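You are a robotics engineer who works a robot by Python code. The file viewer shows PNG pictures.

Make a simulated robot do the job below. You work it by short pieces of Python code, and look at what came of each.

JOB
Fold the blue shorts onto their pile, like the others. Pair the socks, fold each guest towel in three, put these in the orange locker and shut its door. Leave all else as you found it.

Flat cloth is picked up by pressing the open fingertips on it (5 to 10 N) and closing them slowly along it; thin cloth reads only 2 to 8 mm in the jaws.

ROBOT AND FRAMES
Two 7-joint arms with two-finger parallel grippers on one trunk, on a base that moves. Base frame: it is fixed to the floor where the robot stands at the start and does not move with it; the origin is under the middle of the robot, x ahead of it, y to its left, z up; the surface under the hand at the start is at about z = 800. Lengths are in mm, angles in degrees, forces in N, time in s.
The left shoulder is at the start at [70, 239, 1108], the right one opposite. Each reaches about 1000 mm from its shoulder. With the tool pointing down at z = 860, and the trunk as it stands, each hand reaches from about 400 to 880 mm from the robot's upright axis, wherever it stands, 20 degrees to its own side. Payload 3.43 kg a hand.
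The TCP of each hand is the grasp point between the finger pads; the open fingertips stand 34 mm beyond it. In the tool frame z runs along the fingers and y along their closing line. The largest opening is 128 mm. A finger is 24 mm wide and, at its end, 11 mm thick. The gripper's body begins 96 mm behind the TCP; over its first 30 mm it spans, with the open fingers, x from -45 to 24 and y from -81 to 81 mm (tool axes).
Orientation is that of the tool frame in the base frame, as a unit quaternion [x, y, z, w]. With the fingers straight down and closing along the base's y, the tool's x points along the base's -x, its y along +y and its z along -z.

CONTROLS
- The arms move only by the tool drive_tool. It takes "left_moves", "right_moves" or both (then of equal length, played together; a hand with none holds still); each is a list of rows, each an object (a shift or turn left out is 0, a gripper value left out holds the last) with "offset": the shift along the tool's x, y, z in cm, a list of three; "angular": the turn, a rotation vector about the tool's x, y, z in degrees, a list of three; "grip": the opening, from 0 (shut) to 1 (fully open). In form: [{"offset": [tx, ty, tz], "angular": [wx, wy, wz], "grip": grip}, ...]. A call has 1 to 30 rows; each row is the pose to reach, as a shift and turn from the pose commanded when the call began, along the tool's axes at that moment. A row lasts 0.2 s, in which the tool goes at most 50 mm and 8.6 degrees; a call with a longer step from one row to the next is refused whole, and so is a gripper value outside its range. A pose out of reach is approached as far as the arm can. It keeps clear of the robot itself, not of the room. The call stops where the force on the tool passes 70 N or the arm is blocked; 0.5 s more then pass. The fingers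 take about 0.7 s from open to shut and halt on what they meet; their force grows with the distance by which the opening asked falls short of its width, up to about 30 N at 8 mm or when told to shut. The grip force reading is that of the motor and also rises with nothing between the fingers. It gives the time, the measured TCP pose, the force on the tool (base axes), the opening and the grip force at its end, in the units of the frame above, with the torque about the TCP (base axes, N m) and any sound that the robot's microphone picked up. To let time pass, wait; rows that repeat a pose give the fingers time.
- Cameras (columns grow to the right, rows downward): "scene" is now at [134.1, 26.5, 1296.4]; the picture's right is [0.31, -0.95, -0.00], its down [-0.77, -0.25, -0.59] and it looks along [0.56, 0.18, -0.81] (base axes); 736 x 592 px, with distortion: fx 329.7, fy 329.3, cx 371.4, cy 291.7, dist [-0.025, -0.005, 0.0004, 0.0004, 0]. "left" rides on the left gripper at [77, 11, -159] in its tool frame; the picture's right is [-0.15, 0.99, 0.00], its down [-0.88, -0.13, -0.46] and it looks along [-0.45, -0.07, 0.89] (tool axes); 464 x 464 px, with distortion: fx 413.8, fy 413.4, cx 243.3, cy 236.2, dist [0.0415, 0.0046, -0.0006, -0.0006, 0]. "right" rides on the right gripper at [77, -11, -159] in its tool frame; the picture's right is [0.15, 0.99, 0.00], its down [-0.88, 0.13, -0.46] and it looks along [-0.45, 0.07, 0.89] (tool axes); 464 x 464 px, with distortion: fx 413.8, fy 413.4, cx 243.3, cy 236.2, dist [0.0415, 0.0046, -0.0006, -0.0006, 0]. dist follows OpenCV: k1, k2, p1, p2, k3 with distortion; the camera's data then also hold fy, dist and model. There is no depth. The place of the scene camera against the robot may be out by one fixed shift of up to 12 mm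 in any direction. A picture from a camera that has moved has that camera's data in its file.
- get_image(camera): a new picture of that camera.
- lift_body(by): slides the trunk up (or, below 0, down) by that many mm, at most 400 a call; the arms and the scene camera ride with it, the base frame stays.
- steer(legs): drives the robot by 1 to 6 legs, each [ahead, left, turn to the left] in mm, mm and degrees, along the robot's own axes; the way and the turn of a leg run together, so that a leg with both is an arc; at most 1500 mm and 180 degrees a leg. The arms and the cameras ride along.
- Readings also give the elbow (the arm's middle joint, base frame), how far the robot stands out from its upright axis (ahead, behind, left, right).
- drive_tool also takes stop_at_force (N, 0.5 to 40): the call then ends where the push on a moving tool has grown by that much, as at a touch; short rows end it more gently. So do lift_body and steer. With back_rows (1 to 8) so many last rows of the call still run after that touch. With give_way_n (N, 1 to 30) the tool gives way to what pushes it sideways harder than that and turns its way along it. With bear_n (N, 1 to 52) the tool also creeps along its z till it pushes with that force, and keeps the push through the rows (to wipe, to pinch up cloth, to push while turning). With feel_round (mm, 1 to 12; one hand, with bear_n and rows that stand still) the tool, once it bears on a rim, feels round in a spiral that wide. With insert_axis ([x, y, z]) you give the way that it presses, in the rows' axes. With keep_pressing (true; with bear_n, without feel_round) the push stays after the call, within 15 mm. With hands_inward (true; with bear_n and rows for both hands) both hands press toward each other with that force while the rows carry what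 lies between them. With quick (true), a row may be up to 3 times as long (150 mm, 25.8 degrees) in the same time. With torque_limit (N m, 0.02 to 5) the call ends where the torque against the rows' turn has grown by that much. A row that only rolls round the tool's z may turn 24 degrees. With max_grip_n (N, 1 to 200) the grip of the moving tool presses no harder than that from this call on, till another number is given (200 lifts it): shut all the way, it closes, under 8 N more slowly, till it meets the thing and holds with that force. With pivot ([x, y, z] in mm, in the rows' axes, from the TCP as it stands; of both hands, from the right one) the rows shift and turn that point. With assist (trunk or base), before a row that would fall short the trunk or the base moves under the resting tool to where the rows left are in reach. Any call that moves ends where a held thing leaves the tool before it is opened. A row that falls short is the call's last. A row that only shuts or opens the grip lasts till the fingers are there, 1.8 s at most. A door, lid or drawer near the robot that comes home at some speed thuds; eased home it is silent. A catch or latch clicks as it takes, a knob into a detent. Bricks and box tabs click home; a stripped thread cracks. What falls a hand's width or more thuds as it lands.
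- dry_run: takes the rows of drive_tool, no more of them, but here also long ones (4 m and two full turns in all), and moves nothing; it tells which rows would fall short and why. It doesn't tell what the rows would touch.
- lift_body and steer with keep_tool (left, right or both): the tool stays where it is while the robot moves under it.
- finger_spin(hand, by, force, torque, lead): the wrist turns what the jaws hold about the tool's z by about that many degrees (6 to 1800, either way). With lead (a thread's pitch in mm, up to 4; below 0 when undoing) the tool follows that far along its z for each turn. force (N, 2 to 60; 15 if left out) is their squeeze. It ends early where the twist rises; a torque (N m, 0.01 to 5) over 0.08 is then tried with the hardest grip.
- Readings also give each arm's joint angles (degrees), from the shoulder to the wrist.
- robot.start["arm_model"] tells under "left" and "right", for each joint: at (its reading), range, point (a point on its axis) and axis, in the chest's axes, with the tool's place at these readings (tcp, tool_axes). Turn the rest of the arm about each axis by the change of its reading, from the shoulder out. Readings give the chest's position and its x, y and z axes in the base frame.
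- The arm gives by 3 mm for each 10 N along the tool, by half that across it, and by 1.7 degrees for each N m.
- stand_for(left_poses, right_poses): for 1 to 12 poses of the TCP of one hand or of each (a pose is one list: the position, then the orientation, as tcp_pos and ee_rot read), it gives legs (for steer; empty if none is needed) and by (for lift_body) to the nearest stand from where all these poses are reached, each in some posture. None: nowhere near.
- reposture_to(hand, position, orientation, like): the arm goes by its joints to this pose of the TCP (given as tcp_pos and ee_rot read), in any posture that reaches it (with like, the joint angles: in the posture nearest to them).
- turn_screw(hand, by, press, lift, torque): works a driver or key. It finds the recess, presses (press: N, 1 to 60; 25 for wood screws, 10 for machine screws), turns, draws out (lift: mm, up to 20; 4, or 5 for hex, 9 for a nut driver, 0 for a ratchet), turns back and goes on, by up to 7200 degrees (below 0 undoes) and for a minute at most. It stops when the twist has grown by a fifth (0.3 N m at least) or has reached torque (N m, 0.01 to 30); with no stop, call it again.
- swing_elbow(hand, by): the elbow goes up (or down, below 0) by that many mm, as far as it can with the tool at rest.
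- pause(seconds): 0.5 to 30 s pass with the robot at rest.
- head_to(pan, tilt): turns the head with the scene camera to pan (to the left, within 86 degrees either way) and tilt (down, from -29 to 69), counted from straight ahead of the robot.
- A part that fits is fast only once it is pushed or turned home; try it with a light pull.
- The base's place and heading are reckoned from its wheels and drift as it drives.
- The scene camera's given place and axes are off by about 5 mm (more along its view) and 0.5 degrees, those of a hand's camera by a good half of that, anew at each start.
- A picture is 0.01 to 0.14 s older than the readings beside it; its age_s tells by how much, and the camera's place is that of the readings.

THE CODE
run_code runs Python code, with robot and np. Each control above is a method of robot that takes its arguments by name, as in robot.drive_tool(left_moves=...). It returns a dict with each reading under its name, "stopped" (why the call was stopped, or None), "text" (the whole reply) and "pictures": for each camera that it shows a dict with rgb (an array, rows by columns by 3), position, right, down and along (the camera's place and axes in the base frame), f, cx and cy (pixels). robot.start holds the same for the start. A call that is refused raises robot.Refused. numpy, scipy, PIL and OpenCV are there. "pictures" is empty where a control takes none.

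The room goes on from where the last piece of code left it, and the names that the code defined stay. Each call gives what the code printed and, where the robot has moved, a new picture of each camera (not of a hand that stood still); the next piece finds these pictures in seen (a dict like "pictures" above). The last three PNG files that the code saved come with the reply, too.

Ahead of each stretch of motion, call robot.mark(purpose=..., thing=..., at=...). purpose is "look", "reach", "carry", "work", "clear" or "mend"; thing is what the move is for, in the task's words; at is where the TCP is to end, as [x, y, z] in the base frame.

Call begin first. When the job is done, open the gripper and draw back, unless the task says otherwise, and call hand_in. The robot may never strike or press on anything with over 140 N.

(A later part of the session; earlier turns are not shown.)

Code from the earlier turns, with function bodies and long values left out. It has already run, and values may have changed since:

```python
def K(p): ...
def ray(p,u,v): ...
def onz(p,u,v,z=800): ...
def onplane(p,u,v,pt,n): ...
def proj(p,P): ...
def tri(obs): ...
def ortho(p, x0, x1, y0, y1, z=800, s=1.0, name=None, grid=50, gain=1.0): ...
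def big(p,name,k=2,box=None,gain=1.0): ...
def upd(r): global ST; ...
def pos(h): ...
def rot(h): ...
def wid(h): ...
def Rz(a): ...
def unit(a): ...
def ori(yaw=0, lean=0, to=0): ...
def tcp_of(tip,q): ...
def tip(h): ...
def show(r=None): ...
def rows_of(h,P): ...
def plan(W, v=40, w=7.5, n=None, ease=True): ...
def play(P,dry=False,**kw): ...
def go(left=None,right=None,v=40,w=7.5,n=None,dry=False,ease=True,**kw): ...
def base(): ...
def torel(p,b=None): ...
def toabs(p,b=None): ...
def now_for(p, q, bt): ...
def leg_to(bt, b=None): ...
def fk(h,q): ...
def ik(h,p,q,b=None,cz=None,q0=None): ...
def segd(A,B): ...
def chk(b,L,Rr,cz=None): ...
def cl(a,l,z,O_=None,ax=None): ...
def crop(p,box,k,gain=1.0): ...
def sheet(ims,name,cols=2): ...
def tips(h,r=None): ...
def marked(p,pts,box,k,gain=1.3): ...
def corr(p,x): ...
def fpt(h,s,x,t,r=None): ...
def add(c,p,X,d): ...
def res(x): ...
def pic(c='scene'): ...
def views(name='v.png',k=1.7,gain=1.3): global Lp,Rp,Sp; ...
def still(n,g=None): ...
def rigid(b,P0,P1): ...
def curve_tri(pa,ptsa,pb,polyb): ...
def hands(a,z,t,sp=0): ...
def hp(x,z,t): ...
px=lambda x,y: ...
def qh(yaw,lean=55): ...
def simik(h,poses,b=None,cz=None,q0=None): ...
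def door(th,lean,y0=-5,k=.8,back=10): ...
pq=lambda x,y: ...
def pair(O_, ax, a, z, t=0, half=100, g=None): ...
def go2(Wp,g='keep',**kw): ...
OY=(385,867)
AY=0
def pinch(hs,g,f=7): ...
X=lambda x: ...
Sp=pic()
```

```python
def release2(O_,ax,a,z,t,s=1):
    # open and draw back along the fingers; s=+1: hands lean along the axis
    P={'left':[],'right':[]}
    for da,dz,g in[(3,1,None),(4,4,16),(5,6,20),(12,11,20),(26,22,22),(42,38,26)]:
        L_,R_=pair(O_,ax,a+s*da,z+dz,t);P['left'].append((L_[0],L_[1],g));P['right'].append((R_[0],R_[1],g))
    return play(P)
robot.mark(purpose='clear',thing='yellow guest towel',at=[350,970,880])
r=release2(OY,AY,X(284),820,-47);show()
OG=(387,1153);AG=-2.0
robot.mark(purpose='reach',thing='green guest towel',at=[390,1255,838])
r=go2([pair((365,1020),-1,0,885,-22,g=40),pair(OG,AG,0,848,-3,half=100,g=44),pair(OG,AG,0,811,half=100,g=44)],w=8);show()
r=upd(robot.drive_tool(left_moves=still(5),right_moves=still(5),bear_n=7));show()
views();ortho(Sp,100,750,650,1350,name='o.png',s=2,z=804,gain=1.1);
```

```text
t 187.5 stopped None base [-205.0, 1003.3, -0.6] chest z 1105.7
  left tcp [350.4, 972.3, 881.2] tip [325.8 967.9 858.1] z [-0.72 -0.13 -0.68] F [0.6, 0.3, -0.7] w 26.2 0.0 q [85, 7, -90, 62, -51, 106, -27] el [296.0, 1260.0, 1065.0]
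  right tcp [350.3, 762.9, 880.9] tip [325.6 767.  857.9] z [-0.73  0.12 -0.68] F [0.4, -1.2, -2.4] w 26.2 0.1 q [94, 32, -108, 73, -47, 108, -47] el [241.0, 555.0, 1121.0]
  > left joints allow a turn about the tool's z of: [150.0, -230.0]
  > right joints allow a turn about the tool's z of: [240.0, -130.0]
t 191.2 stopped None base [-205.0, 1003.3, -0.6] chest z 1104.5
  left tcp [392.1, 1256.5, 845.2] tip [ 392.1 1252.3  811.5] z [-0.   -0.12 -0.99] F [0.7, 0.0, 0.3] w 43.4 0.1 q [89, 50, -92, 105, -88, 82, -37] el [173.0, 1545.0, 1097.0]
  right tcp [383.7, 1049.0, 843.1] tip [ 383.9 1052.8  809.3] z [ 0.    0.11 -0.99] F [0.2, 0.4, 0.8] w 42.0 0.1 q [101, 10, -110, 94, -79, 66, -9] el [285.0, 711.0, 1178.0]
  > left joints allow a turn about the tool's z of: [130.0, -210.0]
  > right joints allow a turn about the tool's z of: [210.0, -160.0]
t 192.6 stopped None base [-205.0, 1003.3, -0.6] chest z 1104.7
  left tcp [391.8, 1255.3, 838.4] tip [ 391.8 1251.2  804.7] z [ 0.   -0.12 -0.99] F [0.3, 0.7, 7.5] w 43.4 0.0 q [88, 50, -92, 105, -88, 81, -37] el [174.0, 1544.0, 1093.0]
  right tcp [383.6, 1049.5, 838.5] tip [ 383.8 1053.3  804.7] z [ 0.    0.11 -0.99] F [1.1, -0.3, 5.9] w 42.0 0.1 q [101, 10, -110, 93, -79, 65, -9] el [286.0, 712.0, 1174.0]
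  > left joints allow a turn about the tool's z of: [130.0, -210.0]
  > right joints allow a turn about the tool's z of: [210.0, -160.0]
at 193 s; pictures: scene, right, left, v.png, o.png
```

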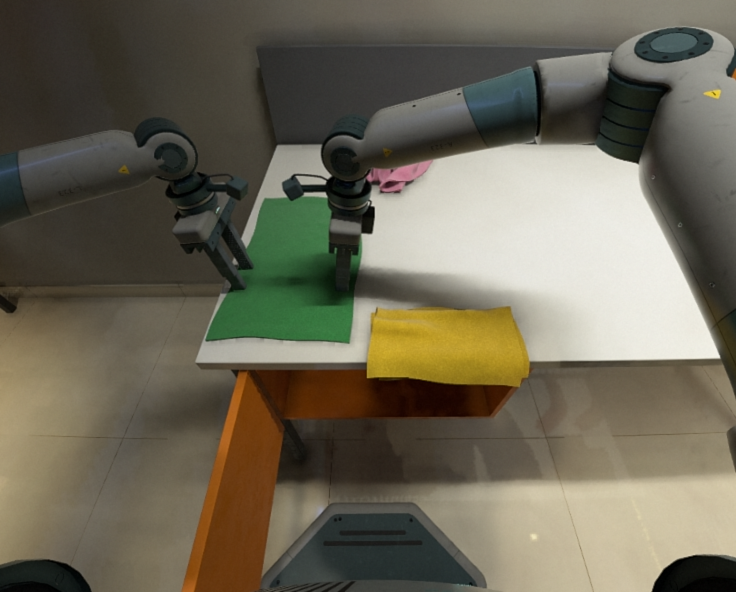

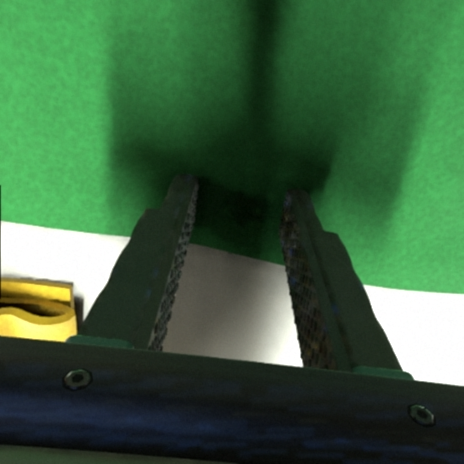

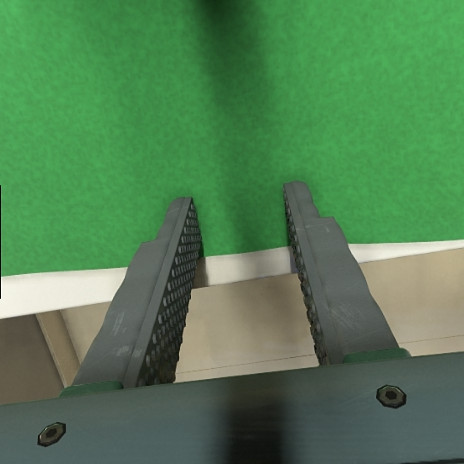

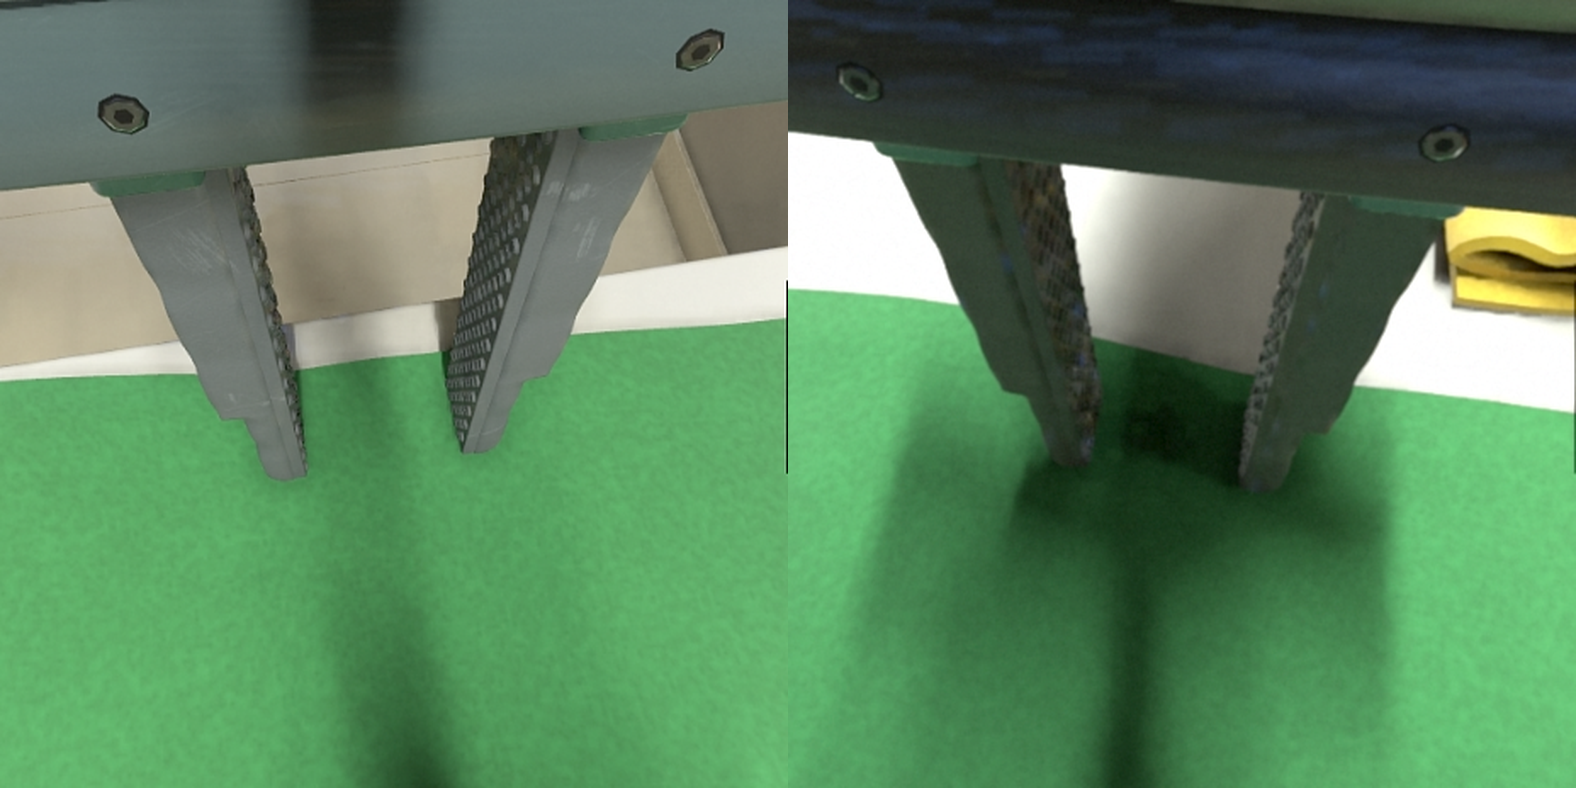

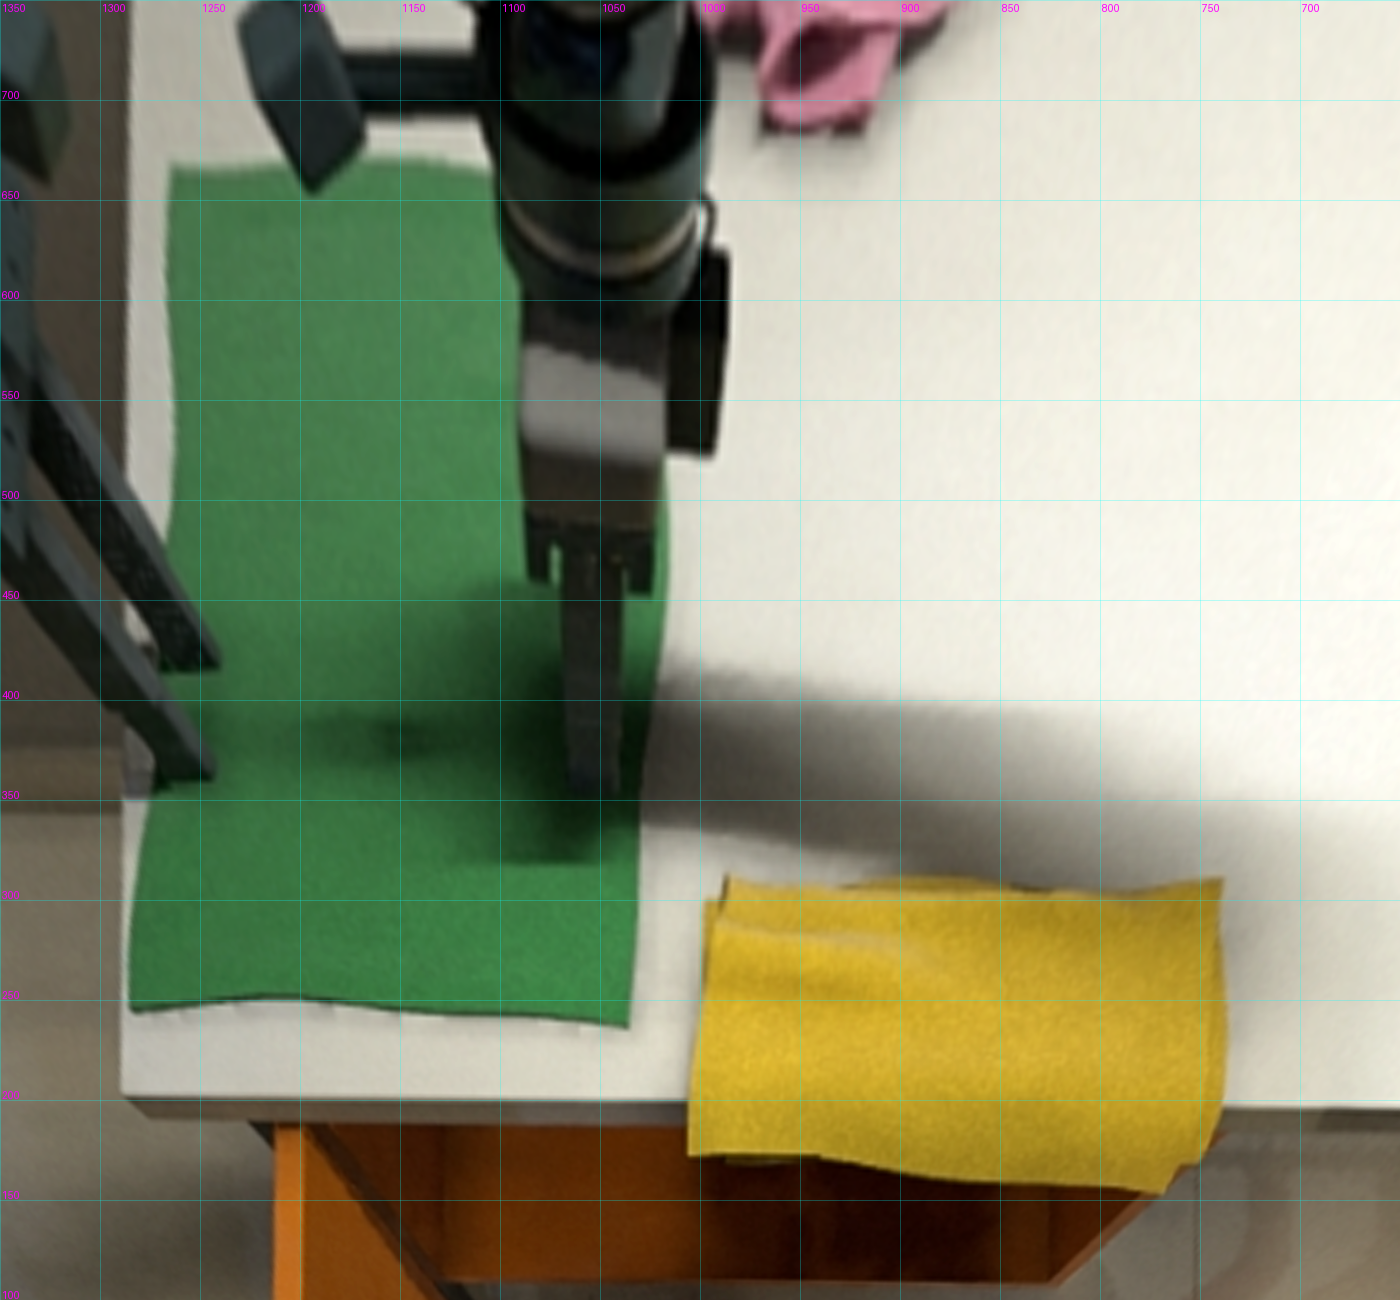

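```python
pinch(('left','right'),[33,22,12,0])
assert wid('left')>1.5 and wid('right')>1.5
robot.mark(purpose='work',thing='green guest towel: fold in three',at=[310,1256,843])
def pr(x,z,t,y=1152,ax=0,**k): return pair((x,y),ax,0,z,t,**k)
r=go2([pr(386,880,0,ax=-2),pr(361,936,-2,ax=-2),pr(265,938,-8,ax=-1.5),pr(160,932,-14,ax=-1),pr(117,930,-17,ax=-1)],g=0,v=26);show()
Sp=pic();ortho(Sp,100,450,900,1350,name='o.png',s=2.5,z=802,gain=1.2);
```

```text
t 199.6 stopped None base [-205.0, 1003.3, -0.6] chest z 1104.5
  left tcp [392.6, 1254.8, 839.0] tip [ 392.6 1250.7  805.3] z [ 0.   -0.12 -0.99] F [1.9, -1.2, 7.2] w 4.2 30.0 q [88, 50, -92, 105, -88, 81, -37] el [174.0, 1544.0, 1093.0]
  right tcp [384.0, 1049.8, 838.5] tip [ 384.3 1053.8  804.7] z [ 0.01  0.12 -0.99] F [0.7, 0.3, 6.9] w 4.5 30.6 q [101, 10, -110, 94, -79, 65, -9] el [286.0, 711.0, 1174.0]
  > left joints allow a turn about the tool's z of: [130.0, -210.0]
  > right joints allow a turn about the tool's z of: [210.0, -160.0]
t 203.6 stopped None base [-205.0, 1003.3, -0.6] chest z 1105.2
  left tcp [129.3, 1256.2, 960.6] tip [ 119.4 1252.1  928.3] z [-0.29 -0.12 -0.95] F [0.8, -1.8, -0.2] w 3.8 30.2 q [100, 62, -85, 139, -59, 92, -11] el [95.0, 1604.0, 1147.0]
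  right tcp [125.9, 1048.7, 960.2] tip [ 116.  1053.2  928. ] z [-0.29  0.13 -0.95] F [0.3, 2.4, -0.7] w 4.5 29.8 q [111, 13, -98, 125, -59, 64, 15] el [261.0, 693.0, 1256.0]
  > left joints allow a turn about the tool's z of: [170.0, -190.0]
  > right joints allow a turn about the tool's z of: [240.0, -200.0]
at 205 s; pictures: scene, right, left, o.png
```

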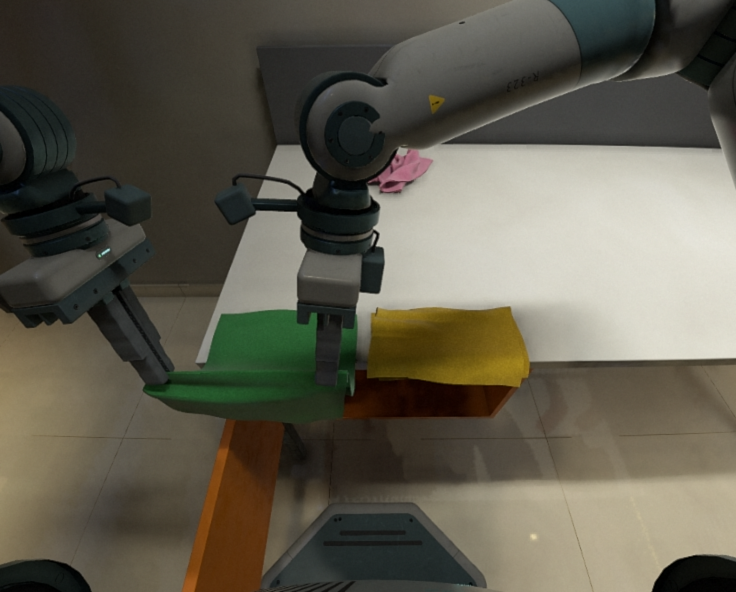

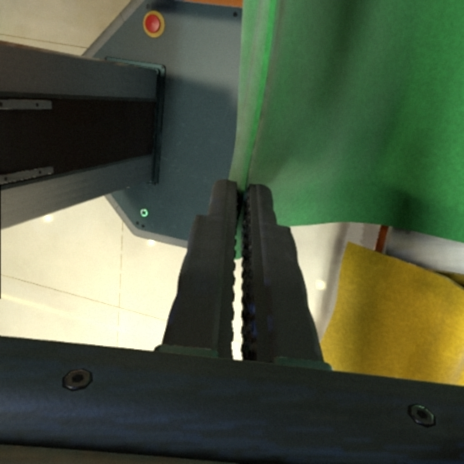

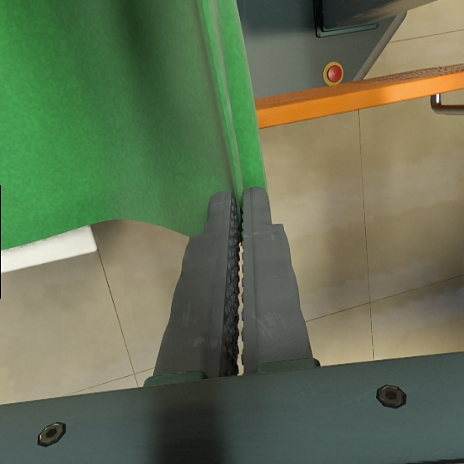

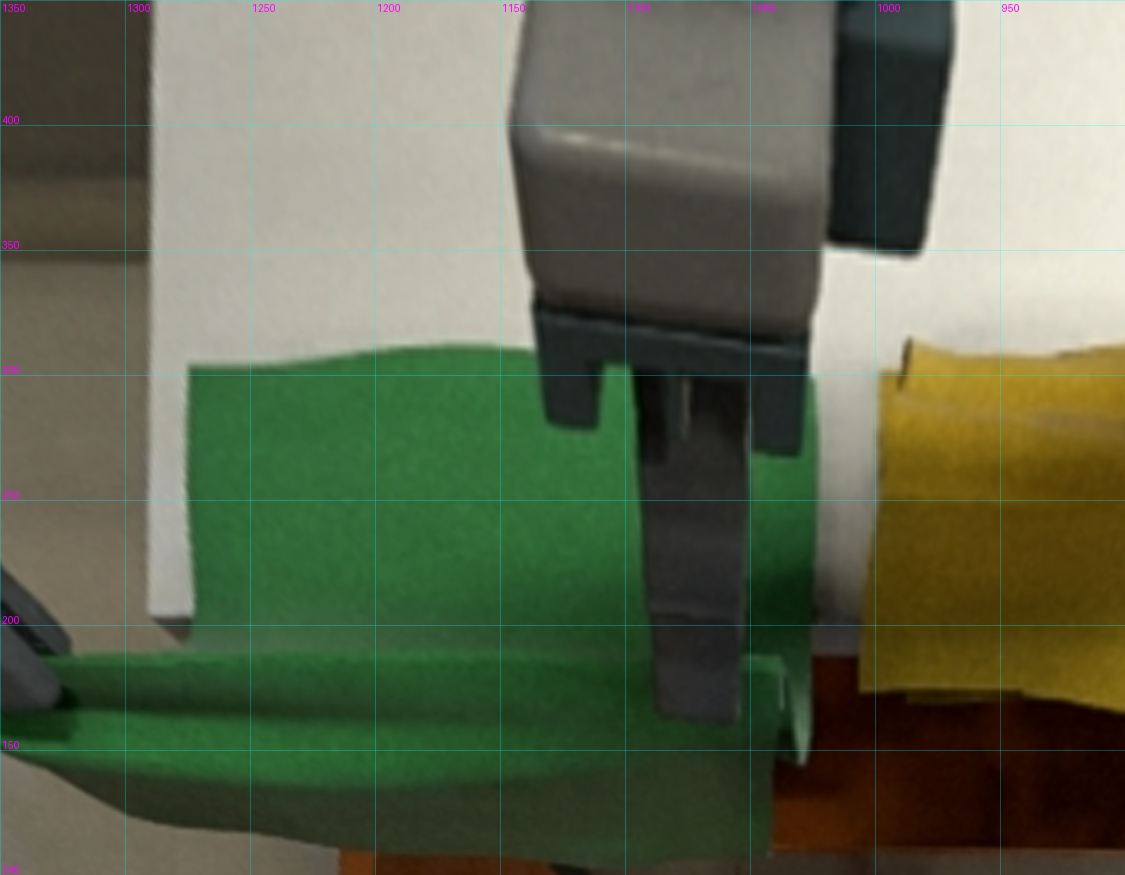

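```python
k=dict(y=1150,ax=-.7)
r=go2([pr(172,922,-24,**k),pr(220,890,-32,**k),pr(262,846,-41,**k),pr(286,820,-47,**k)],v=20);show()
assert not r['stopped']
robot.mark(purpose='clear',thing='green guest towel',at=[352,1256,880])
r=release2((286,1150),-.7,0,820,-47);show()
views();ortho(Sp,100,450,650,1350,name='o.png',s=2,z=806,gain=1.2);
```

```text
t 209.0 stopped None base [-205.0, 1003.3, -0.6] chest z 1104.5
  left tcp [310.7, 1253.7, 841.8] tip [ 286.  1250.   818.7] z [-0.73 -0.11 -0.68] F [-0.2, -3.4, 1.1] w 3.8 30.1 q [87, 40, -100, 83, -54, 106, -41] el [221.0, 1487.0, 1079.0]
  right tcp [308.5, 1045.0, 842.3] tip [ 283.9 1049.6  819.3] z [-0.72  0.13 -0.68] F [0.7, 2.0, -2.1] w 4.2 30.1 q [87, 7, -102, 70, -44, 94, -27] el [293.0, 736.0, 1077.0]
  > left joints allow a turn about the tool's z of: [130.0, -230.0]
  > right joints allow a turn about the tool's z of: [220.0, -150.0]
t 211.0 stopped None base [-205.0, 1003.3, -0.6] chest z 1107.5
  left tcp [354.8, 1254.3, 880.3] tip [ 329.8 1250.5  857.5] z [-0.73 -0.11 -0.67] F [0.1, 0.4, -0.3] w 26.2 0.1 q [94, 34, -110, 72, -47, 109, -49] el [243.0, 1451.0, 1126.0]
  right tcp [351.5, 1045.3, 880.9] tip [ 326.7 1049.5  858. ] z [-0.73  0.12 -0.67] F [0.6, -1.3, -2.1] w 26.2 0.1 q [89, 3, -100, 58, -43, 103, -32] el [294.0, 767.0, 1095.0]
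  > left joints allow a turn about the tool's z of: [120.0, -240.0]
  > right joints allow a turn about the tool's z of: [220.0, -150.0]
at 211 s; pictures: scene, right, left, v.png, o.png
```

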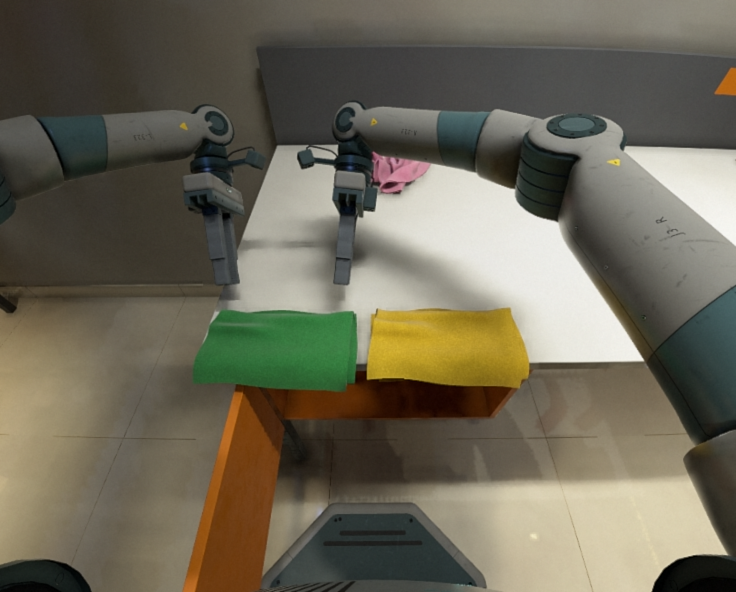

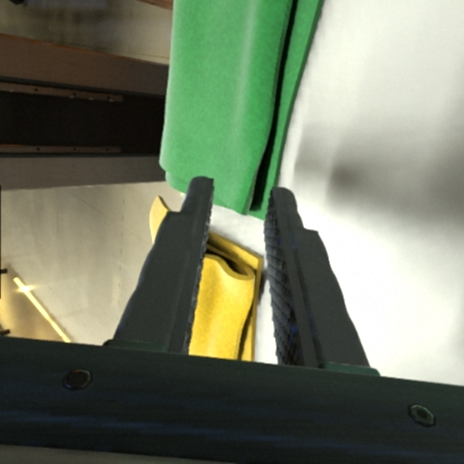

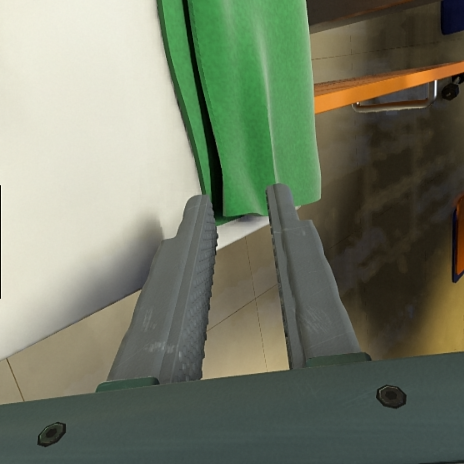

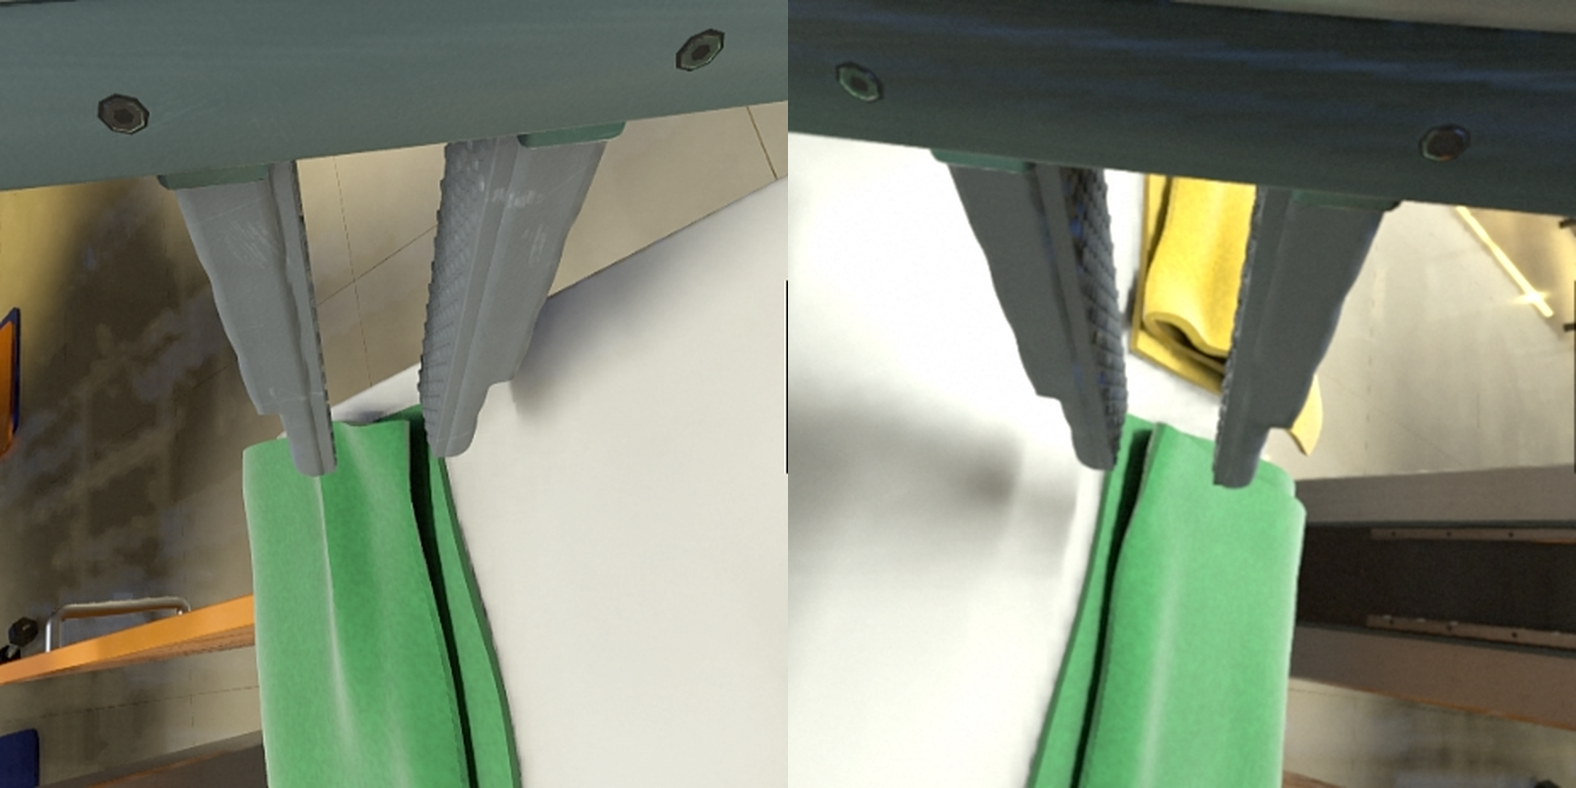

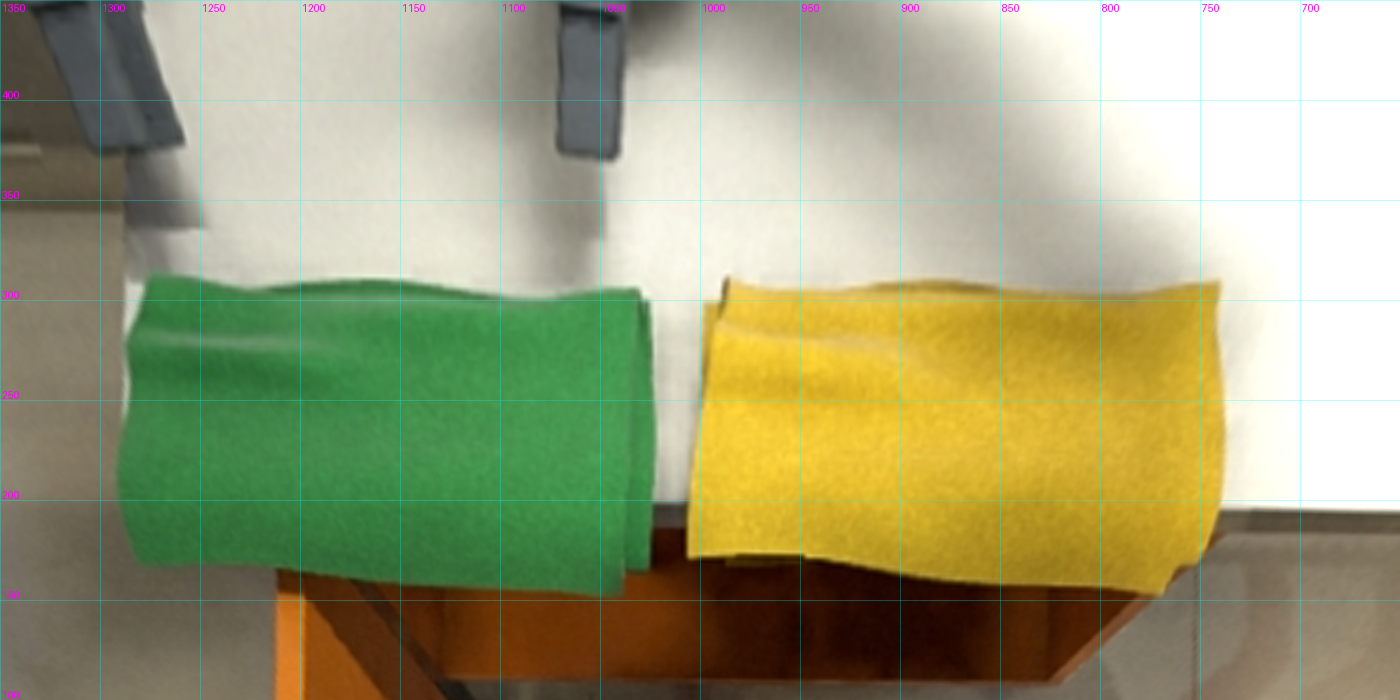

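```python
robot.mark(purpose='reach',thing='pink guest towel',at=[845,825,838])
B8=np.array([15,740,0.])
qa=ori(0,8,0);qb=ori(10,8,10)
Lw=now_for(tcp_of([690,1010,960],qa),qa,B8);Rw=now_for(tcp_of([720,760,960],qb),qb,B8)
print(Lw[0],Rw[0]);chk(base(),Lw,Rw)
qm=ori(50,22,190);qn=ori(-50,22,170)
W=dict(left=[(tcp_of([395,1262,920],qm),qm,40),(Lw[0],Lw[1],40)],right=[(tcp_of([405,1035,920],qn),qn,40),(Rw[0],Rw[1],40)])
P=plan(W,w=8);play(P,dry=True)
```

```text
[ 468.05874505 1266.26629273  993.66911434] [ 495.50243365 1015.14345584  993.66911434]
   left err 0.0 [107, 43, -99, 93, -83, 87, -130] rel tcp [670. 270. 994.] el [ 396.  506. 1208.] wr [ 637.  270. 1227.]
   right err 0.0 [105, 9, -98, 73, -80, 85, -126] rel tcp [700.  19. 994.] el [ 488. -273. 1221.] wr [ 668.   14. 1227.]
   arms apart 253
every row is in reach
at 211 s; pictures: scene
```

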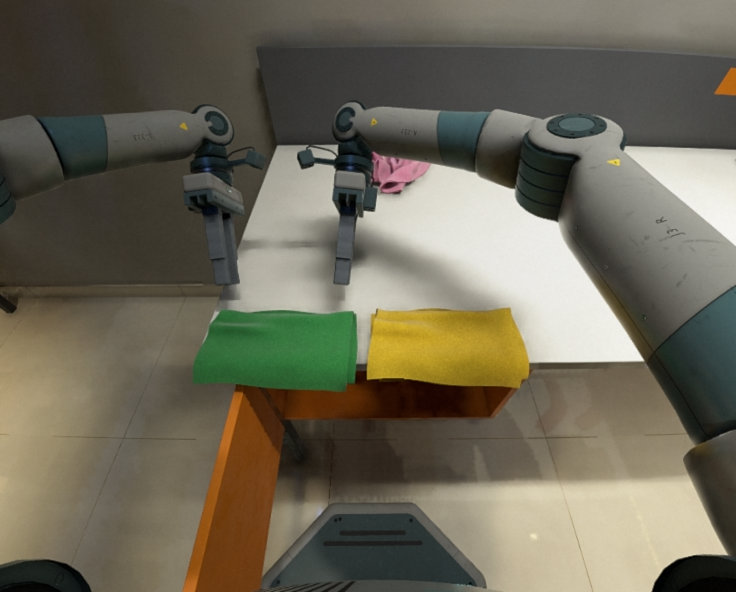

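```python
Lw=now_for(tcp_of([680,975,960],qa),qa,B8);Rw=now_for(tcp_of([735,770,960],qb),qb,B8)
W=dict(left=[(tcp_of([395,1255,920],qm),qm,60),(Lw[0],Lw[1],80)],right=[(tcp_of([410,1030,920],qn),qn,60),(Rw[0]+[0,-15,0],Rw[1],80)])
r=play(plan(W,w=8));show()
r=upd(robot.steer(legs=[leg_to(B8)]));show()
Lp=pic('left');Rp=pic('right');Sp=pic()
LA,RA,SA=Lp,Rp,Sp
sheet([crop(Lp,(0,0,464,400),2,1.1).rotate(180),crop(Rp,(0,0,464,400),2,1.1).rotate(180)],'a.png')
big(Sp,'b.png',k=8,box=(200,130,380,260))
```

```text
t 215.2 stopped None base [-205.0, 1003.3, -0.6] chest z 1105.6
  left tcp [456.5, 1231.1, 994.2] tip [ 461.3 1231.2  960.5] z [ 0.14  0.   -0.99] F [0.1, 0.2, 0.5] w 80.5 0.1 q [108, 40, -98, 96, -83, 88, -124] el [204.0, 1490.0, 1208.0]
  right tcp [510.1, 1010.1, 994.4] tip [ 515.  1010.7  960.8] z [ 0.14  0.02 -0.99] F [0.3, 0.6, 0.5] w 80.8 0.2 q [104, 9, -93, 71, -84, 88, -128] el [281.0, 725.0, 1205.0]
  > left joints allow a turn about the tool's z of: [40.0, -300.0]
  > right joints allow a turn about the tool's z of: [320.0, -40.0]
t 217.3 stopped None base [17.1, 732.6, -0.4] chest z 1105.5
  left tcp [679.9, 962.4, 994.4] tip [684.6 962.5 960.7] z [ 0.14  0.   -0.99] F [0.8, -0.3, 0.1] w 80.5 0.2 q [108, 40, -97, 97, -83, 88, -124] el [424.0, 1224.0, 1209.0]
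  right tcp [733.8, 741.5, 993.5] tip [738.6 742.2 959.8] z [ 0.14  0.02 -0.99] F [0.9, -0.1, 0.5] w 80.8 0.0 q [104, 9, -93, 71, -84, 88, -128] el [504.0, 458.0, 1205.0]
at 217 s; pictures: scene, right, left, a.png, b.png
```

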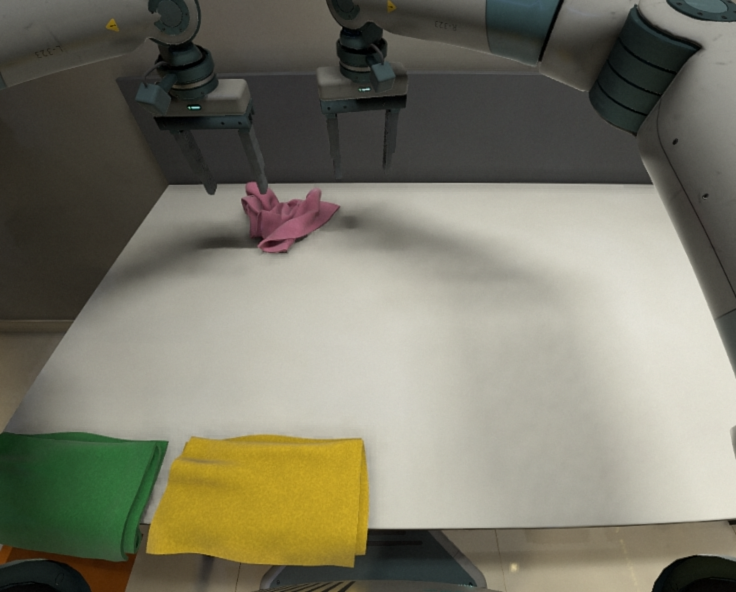

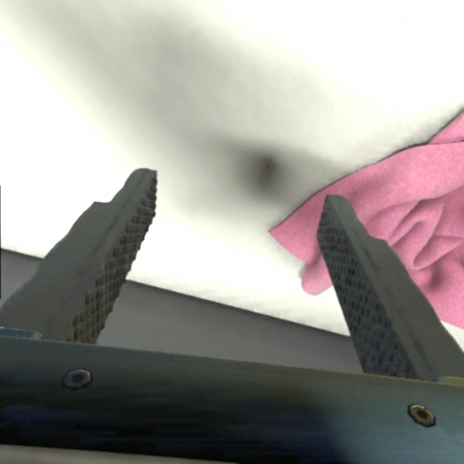

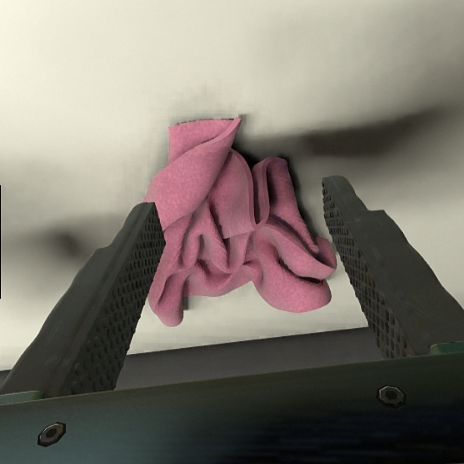

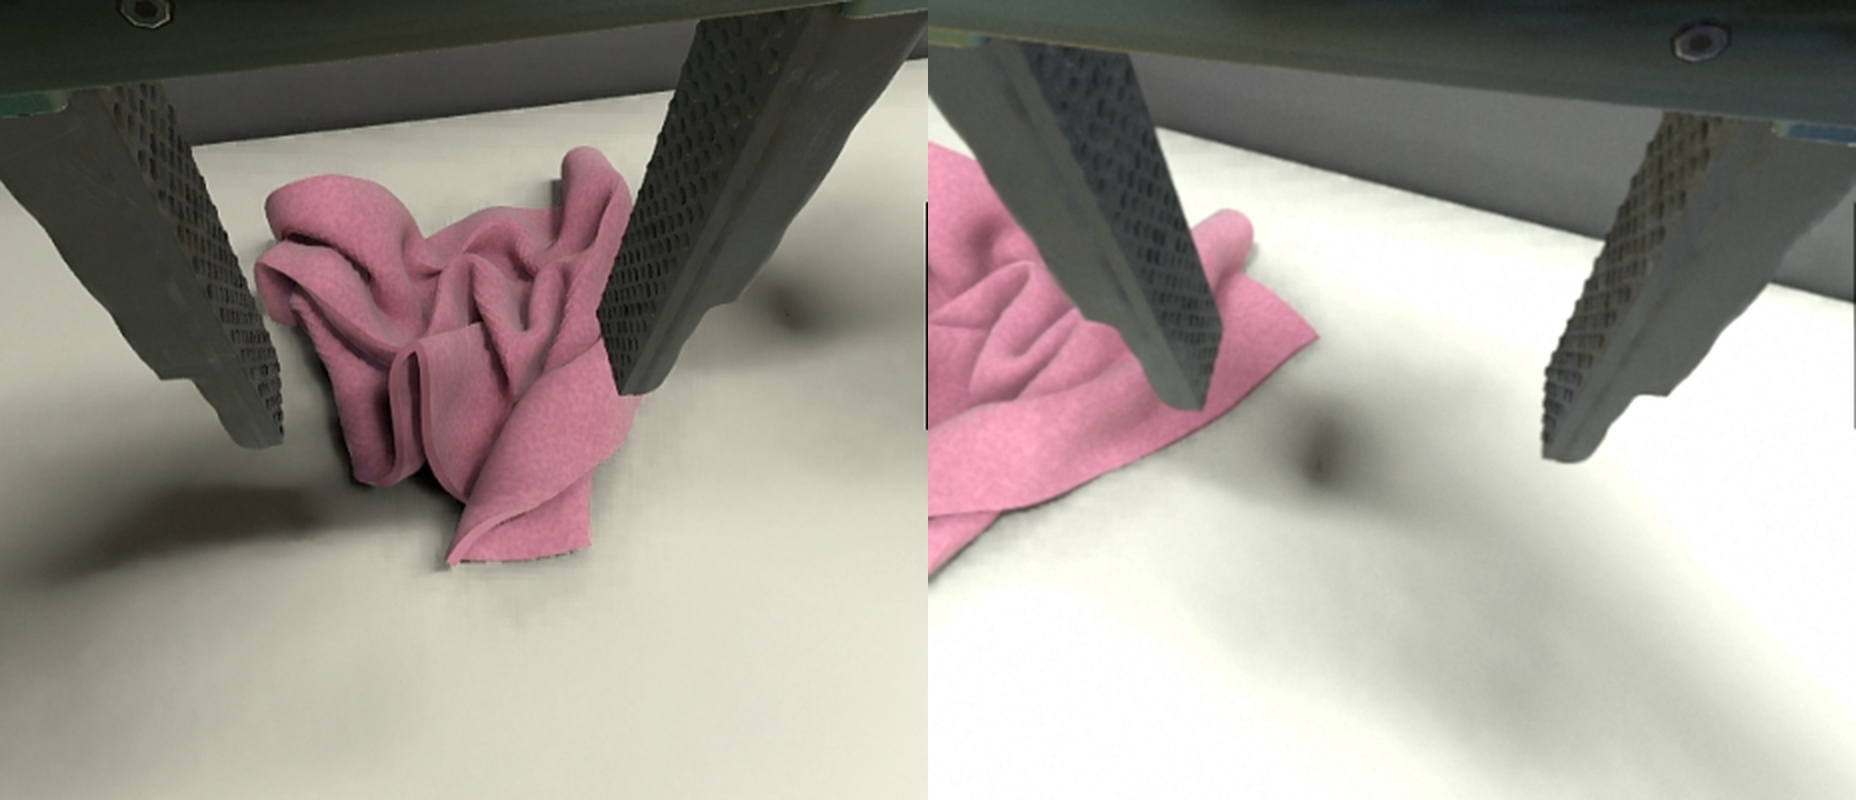

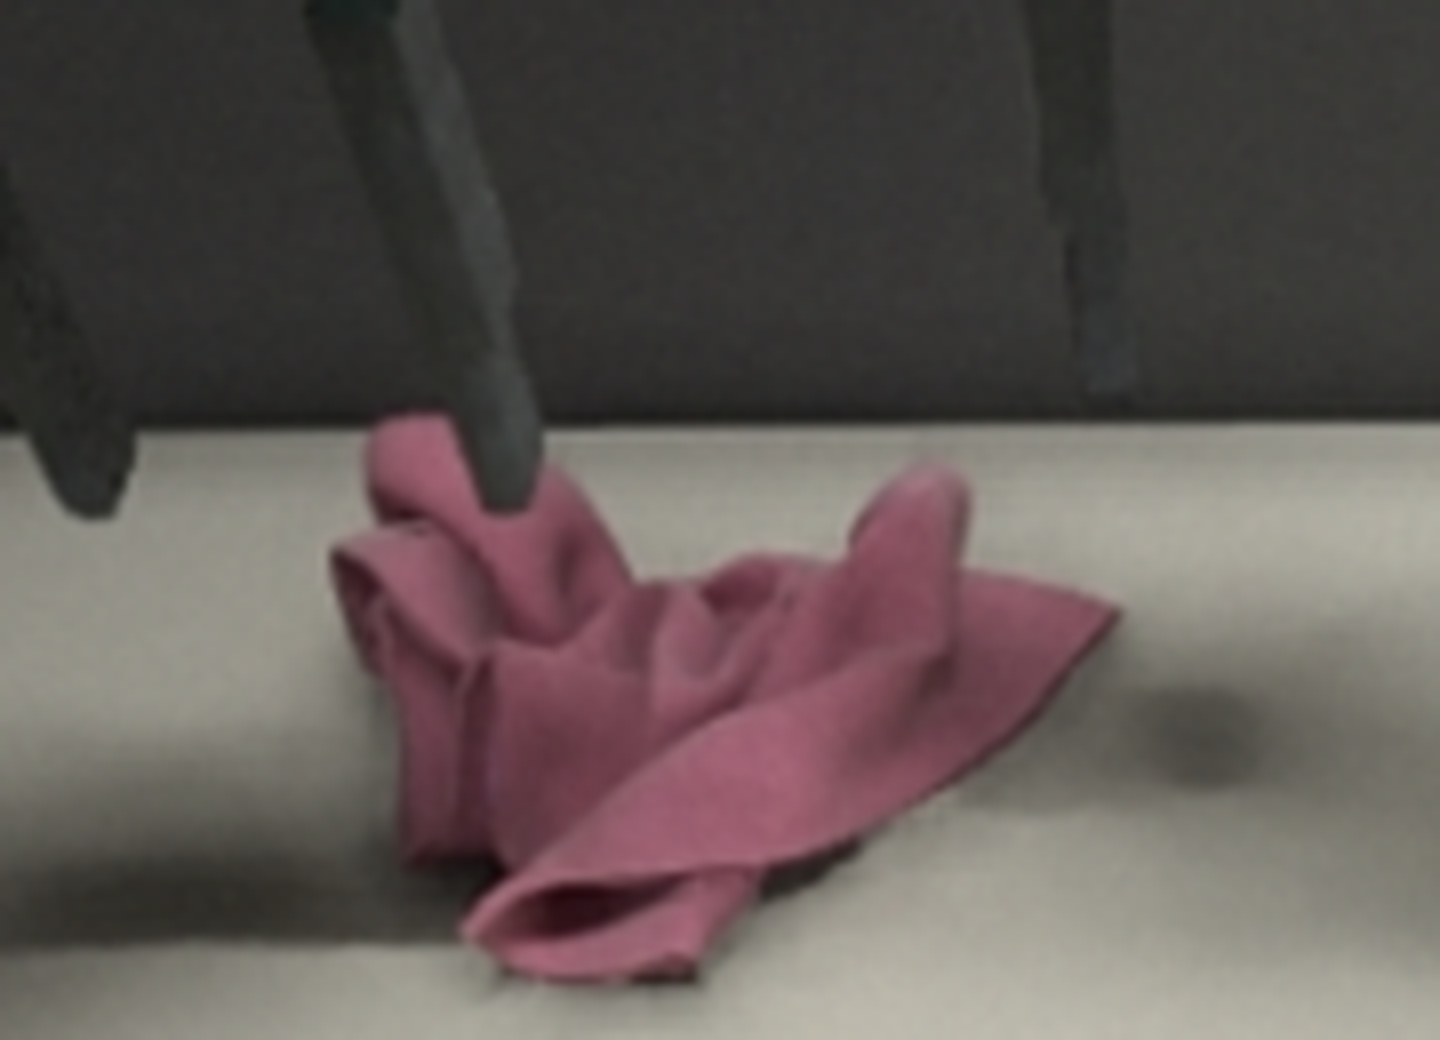

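```python
sx=lambda x,y:(200+x/8-.5,130+y/8-.5)
C1=tri([(Rp,268.5,231),(Sp,*sx(1124,612))]);C2=tri([(Lp,168.5,127),(Sp,*sx(697,958))]);LT=tri([(Lp,240,117),(Sp,*sx(464,932))])
print(C1,C2,LT,sep='\n')
edgeS=[sx(*p) for p in[(1124,612),(1040,705),(960,780),(860,835),(760,866),(660,875),(560,885),(500,905),(464,932),(510,965),(600,975),(697,958)]]
curve_tri(Rp,[(290,213),(330,185),(380,160),(420,146),(450,143)],Sp,edgeS[:7])
curve_tri(Lp,[(150,182),(169,162),(195,146),(220,135),(234,124)],Sp,edgeS[2:9])
big(Lp,'a.png',k=6,box=(130,100,350,335),gain=1.15)
```

```text
(array([848.24400661, 800.66786042, 804.05776476]), [np.float64(0.5914453786642501), np.float64(0.5914453786644172)])
(array([687.41713818, 906.44747134, 811.47925632]), [np.float64(0.2902070000974341), np.float64(0.2902070000970464)])
(array([684.13148196, 964.44102664, 824.9030204 ]), [np.float64(0.3764449296768035), np.float64(0.3764449296767785)])
(290, 213) [818. 810. 812.] 0.0
(330, 185) [783. 835. 805.] 0.0
(380, 160) [748. 865. 806.] 0.1
(420, 146) [725. 885. 814.] 0.1
(450, 143) [714. 903. 819.] 0.1
(150, 182) [732. 878. 812.] 0.1
(169, 162) [713. 902. 821.] 0.1
(195, 146) [699. 927. 829.] 0.1
(220, 135) [694. 948. 829.] 0.1
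(234, 124) [688. 959. 826.] 0.1
at 217 s; pictures: a.png
```

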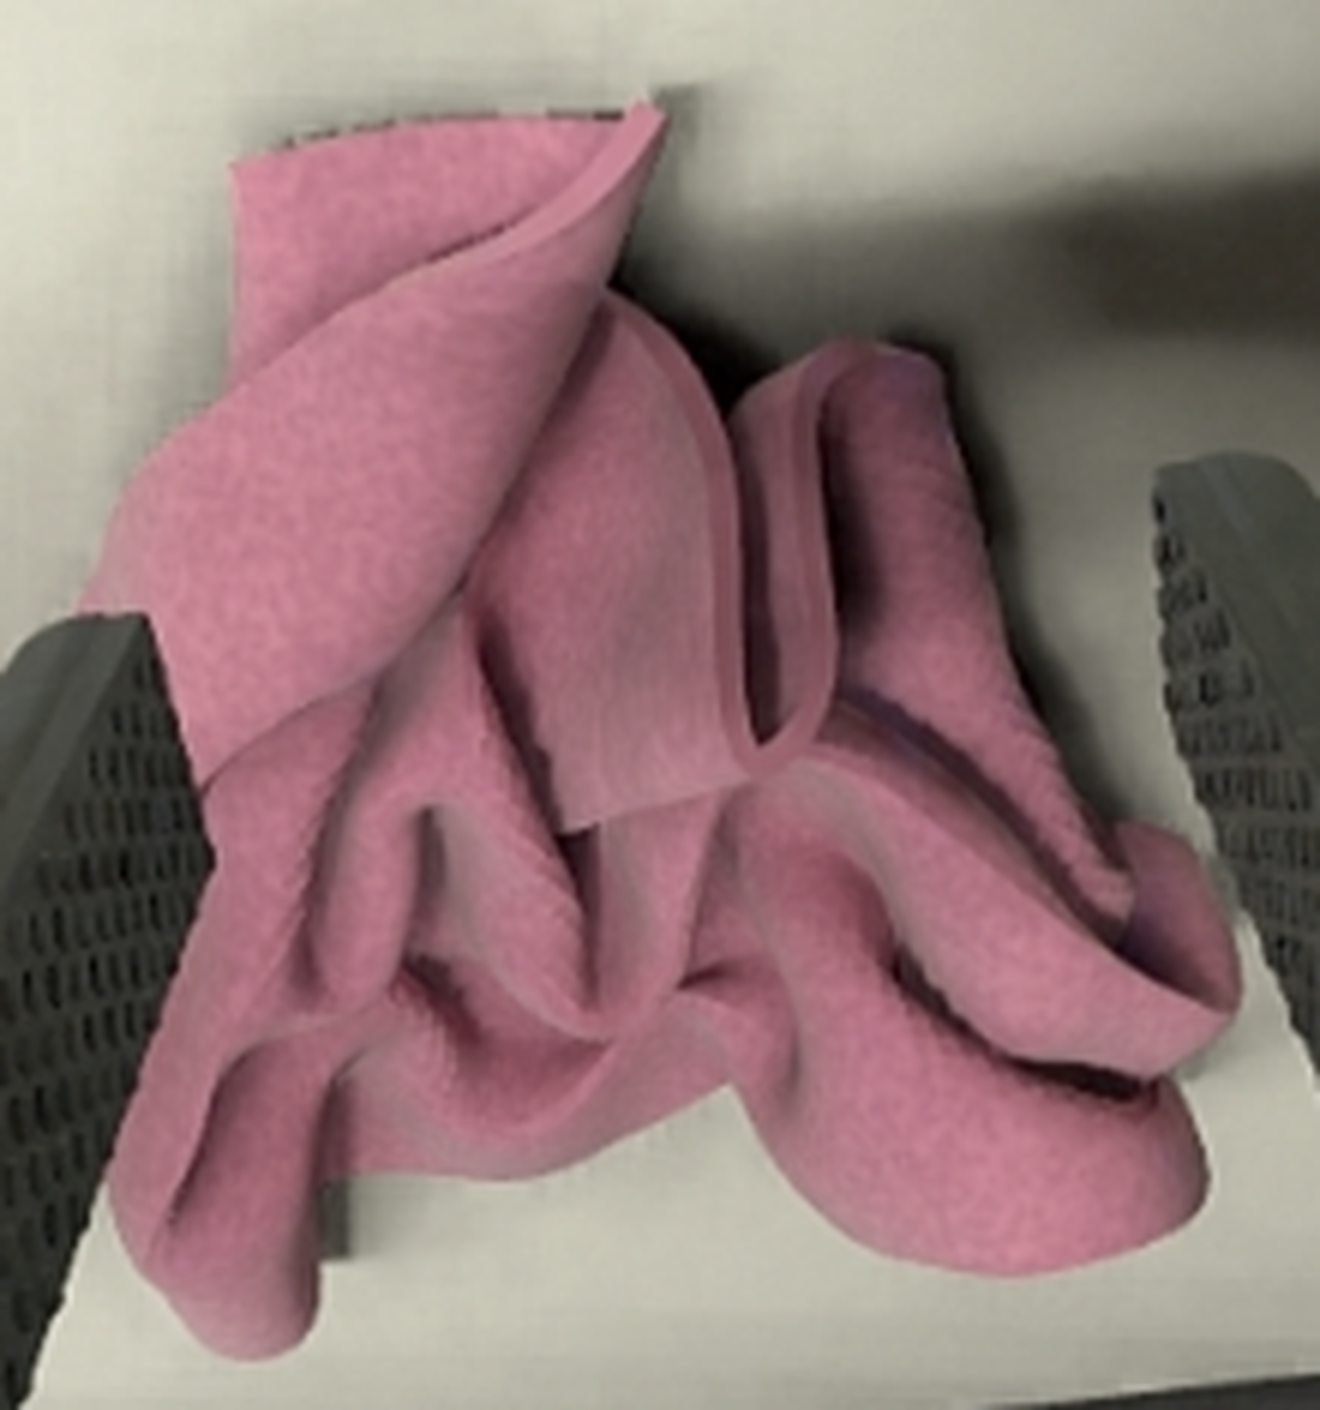

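```python
B9=np.array([25,745,17.])
qR=ori(-28,3,-28);qL=ori(118,0,0)
gR=C1[0]+24*unit(157)+17*unit(66);gR[2]=803
chk(B9,(tcp_of([692,954,812],qL),qL),(tcp_of(gR,qR),qR));print(gR)
r=upd(robot.steer(legs=[leg_to(B9)],keep_tool='both'));show()
Lp=pic('left');Rp=pic('right');Sp=pic()
print(onz(Rp,268.5,231,804))
```

```text
left err 0.0 [95, 9, -104, 70, -81, 79, -20] rel tcp [699.   5. 846.] el [ 502.  274. 1139.] wr [ 699.    5. 1082.]
   right err 0.0 [90, 15, -99, 51, -87, 83, -99] rel tcp [ 795. -158.  837.] el [ 497. -320. 1108.] wr [ 786. -149. 1073.]
   arms apart 177
[833.06641306 825.57568029 803.        ]
t 221.0 stopped None base [28.8, 749.2, 17.3] chest z 1104.8
  left tcp [677.2, 968.1, 994.6] tip [682.  968.3 960.9] z [ 0.14  0.01 -0.99] F [0.1, 0.4, 0.0] w 80.5 0.0 q [105, 15, -94, 80, -82, 87, -132] el [389.0, 1193.0, 1211.0]
  right tcp [732.4, 747.2, 993.5] tip [737.3 748.1 959.9] z [ 0.14  0.03 -0.99] F [0.3, 1.0, 0.6] w 80.8 0.0 q [106, 36, -95, 93, -85, 90, -116] el [568.0, 427.0, 1202.0]
[847.25181489 807.15255812 804.        ]
at 221 s; pictures: scene, right, left
```

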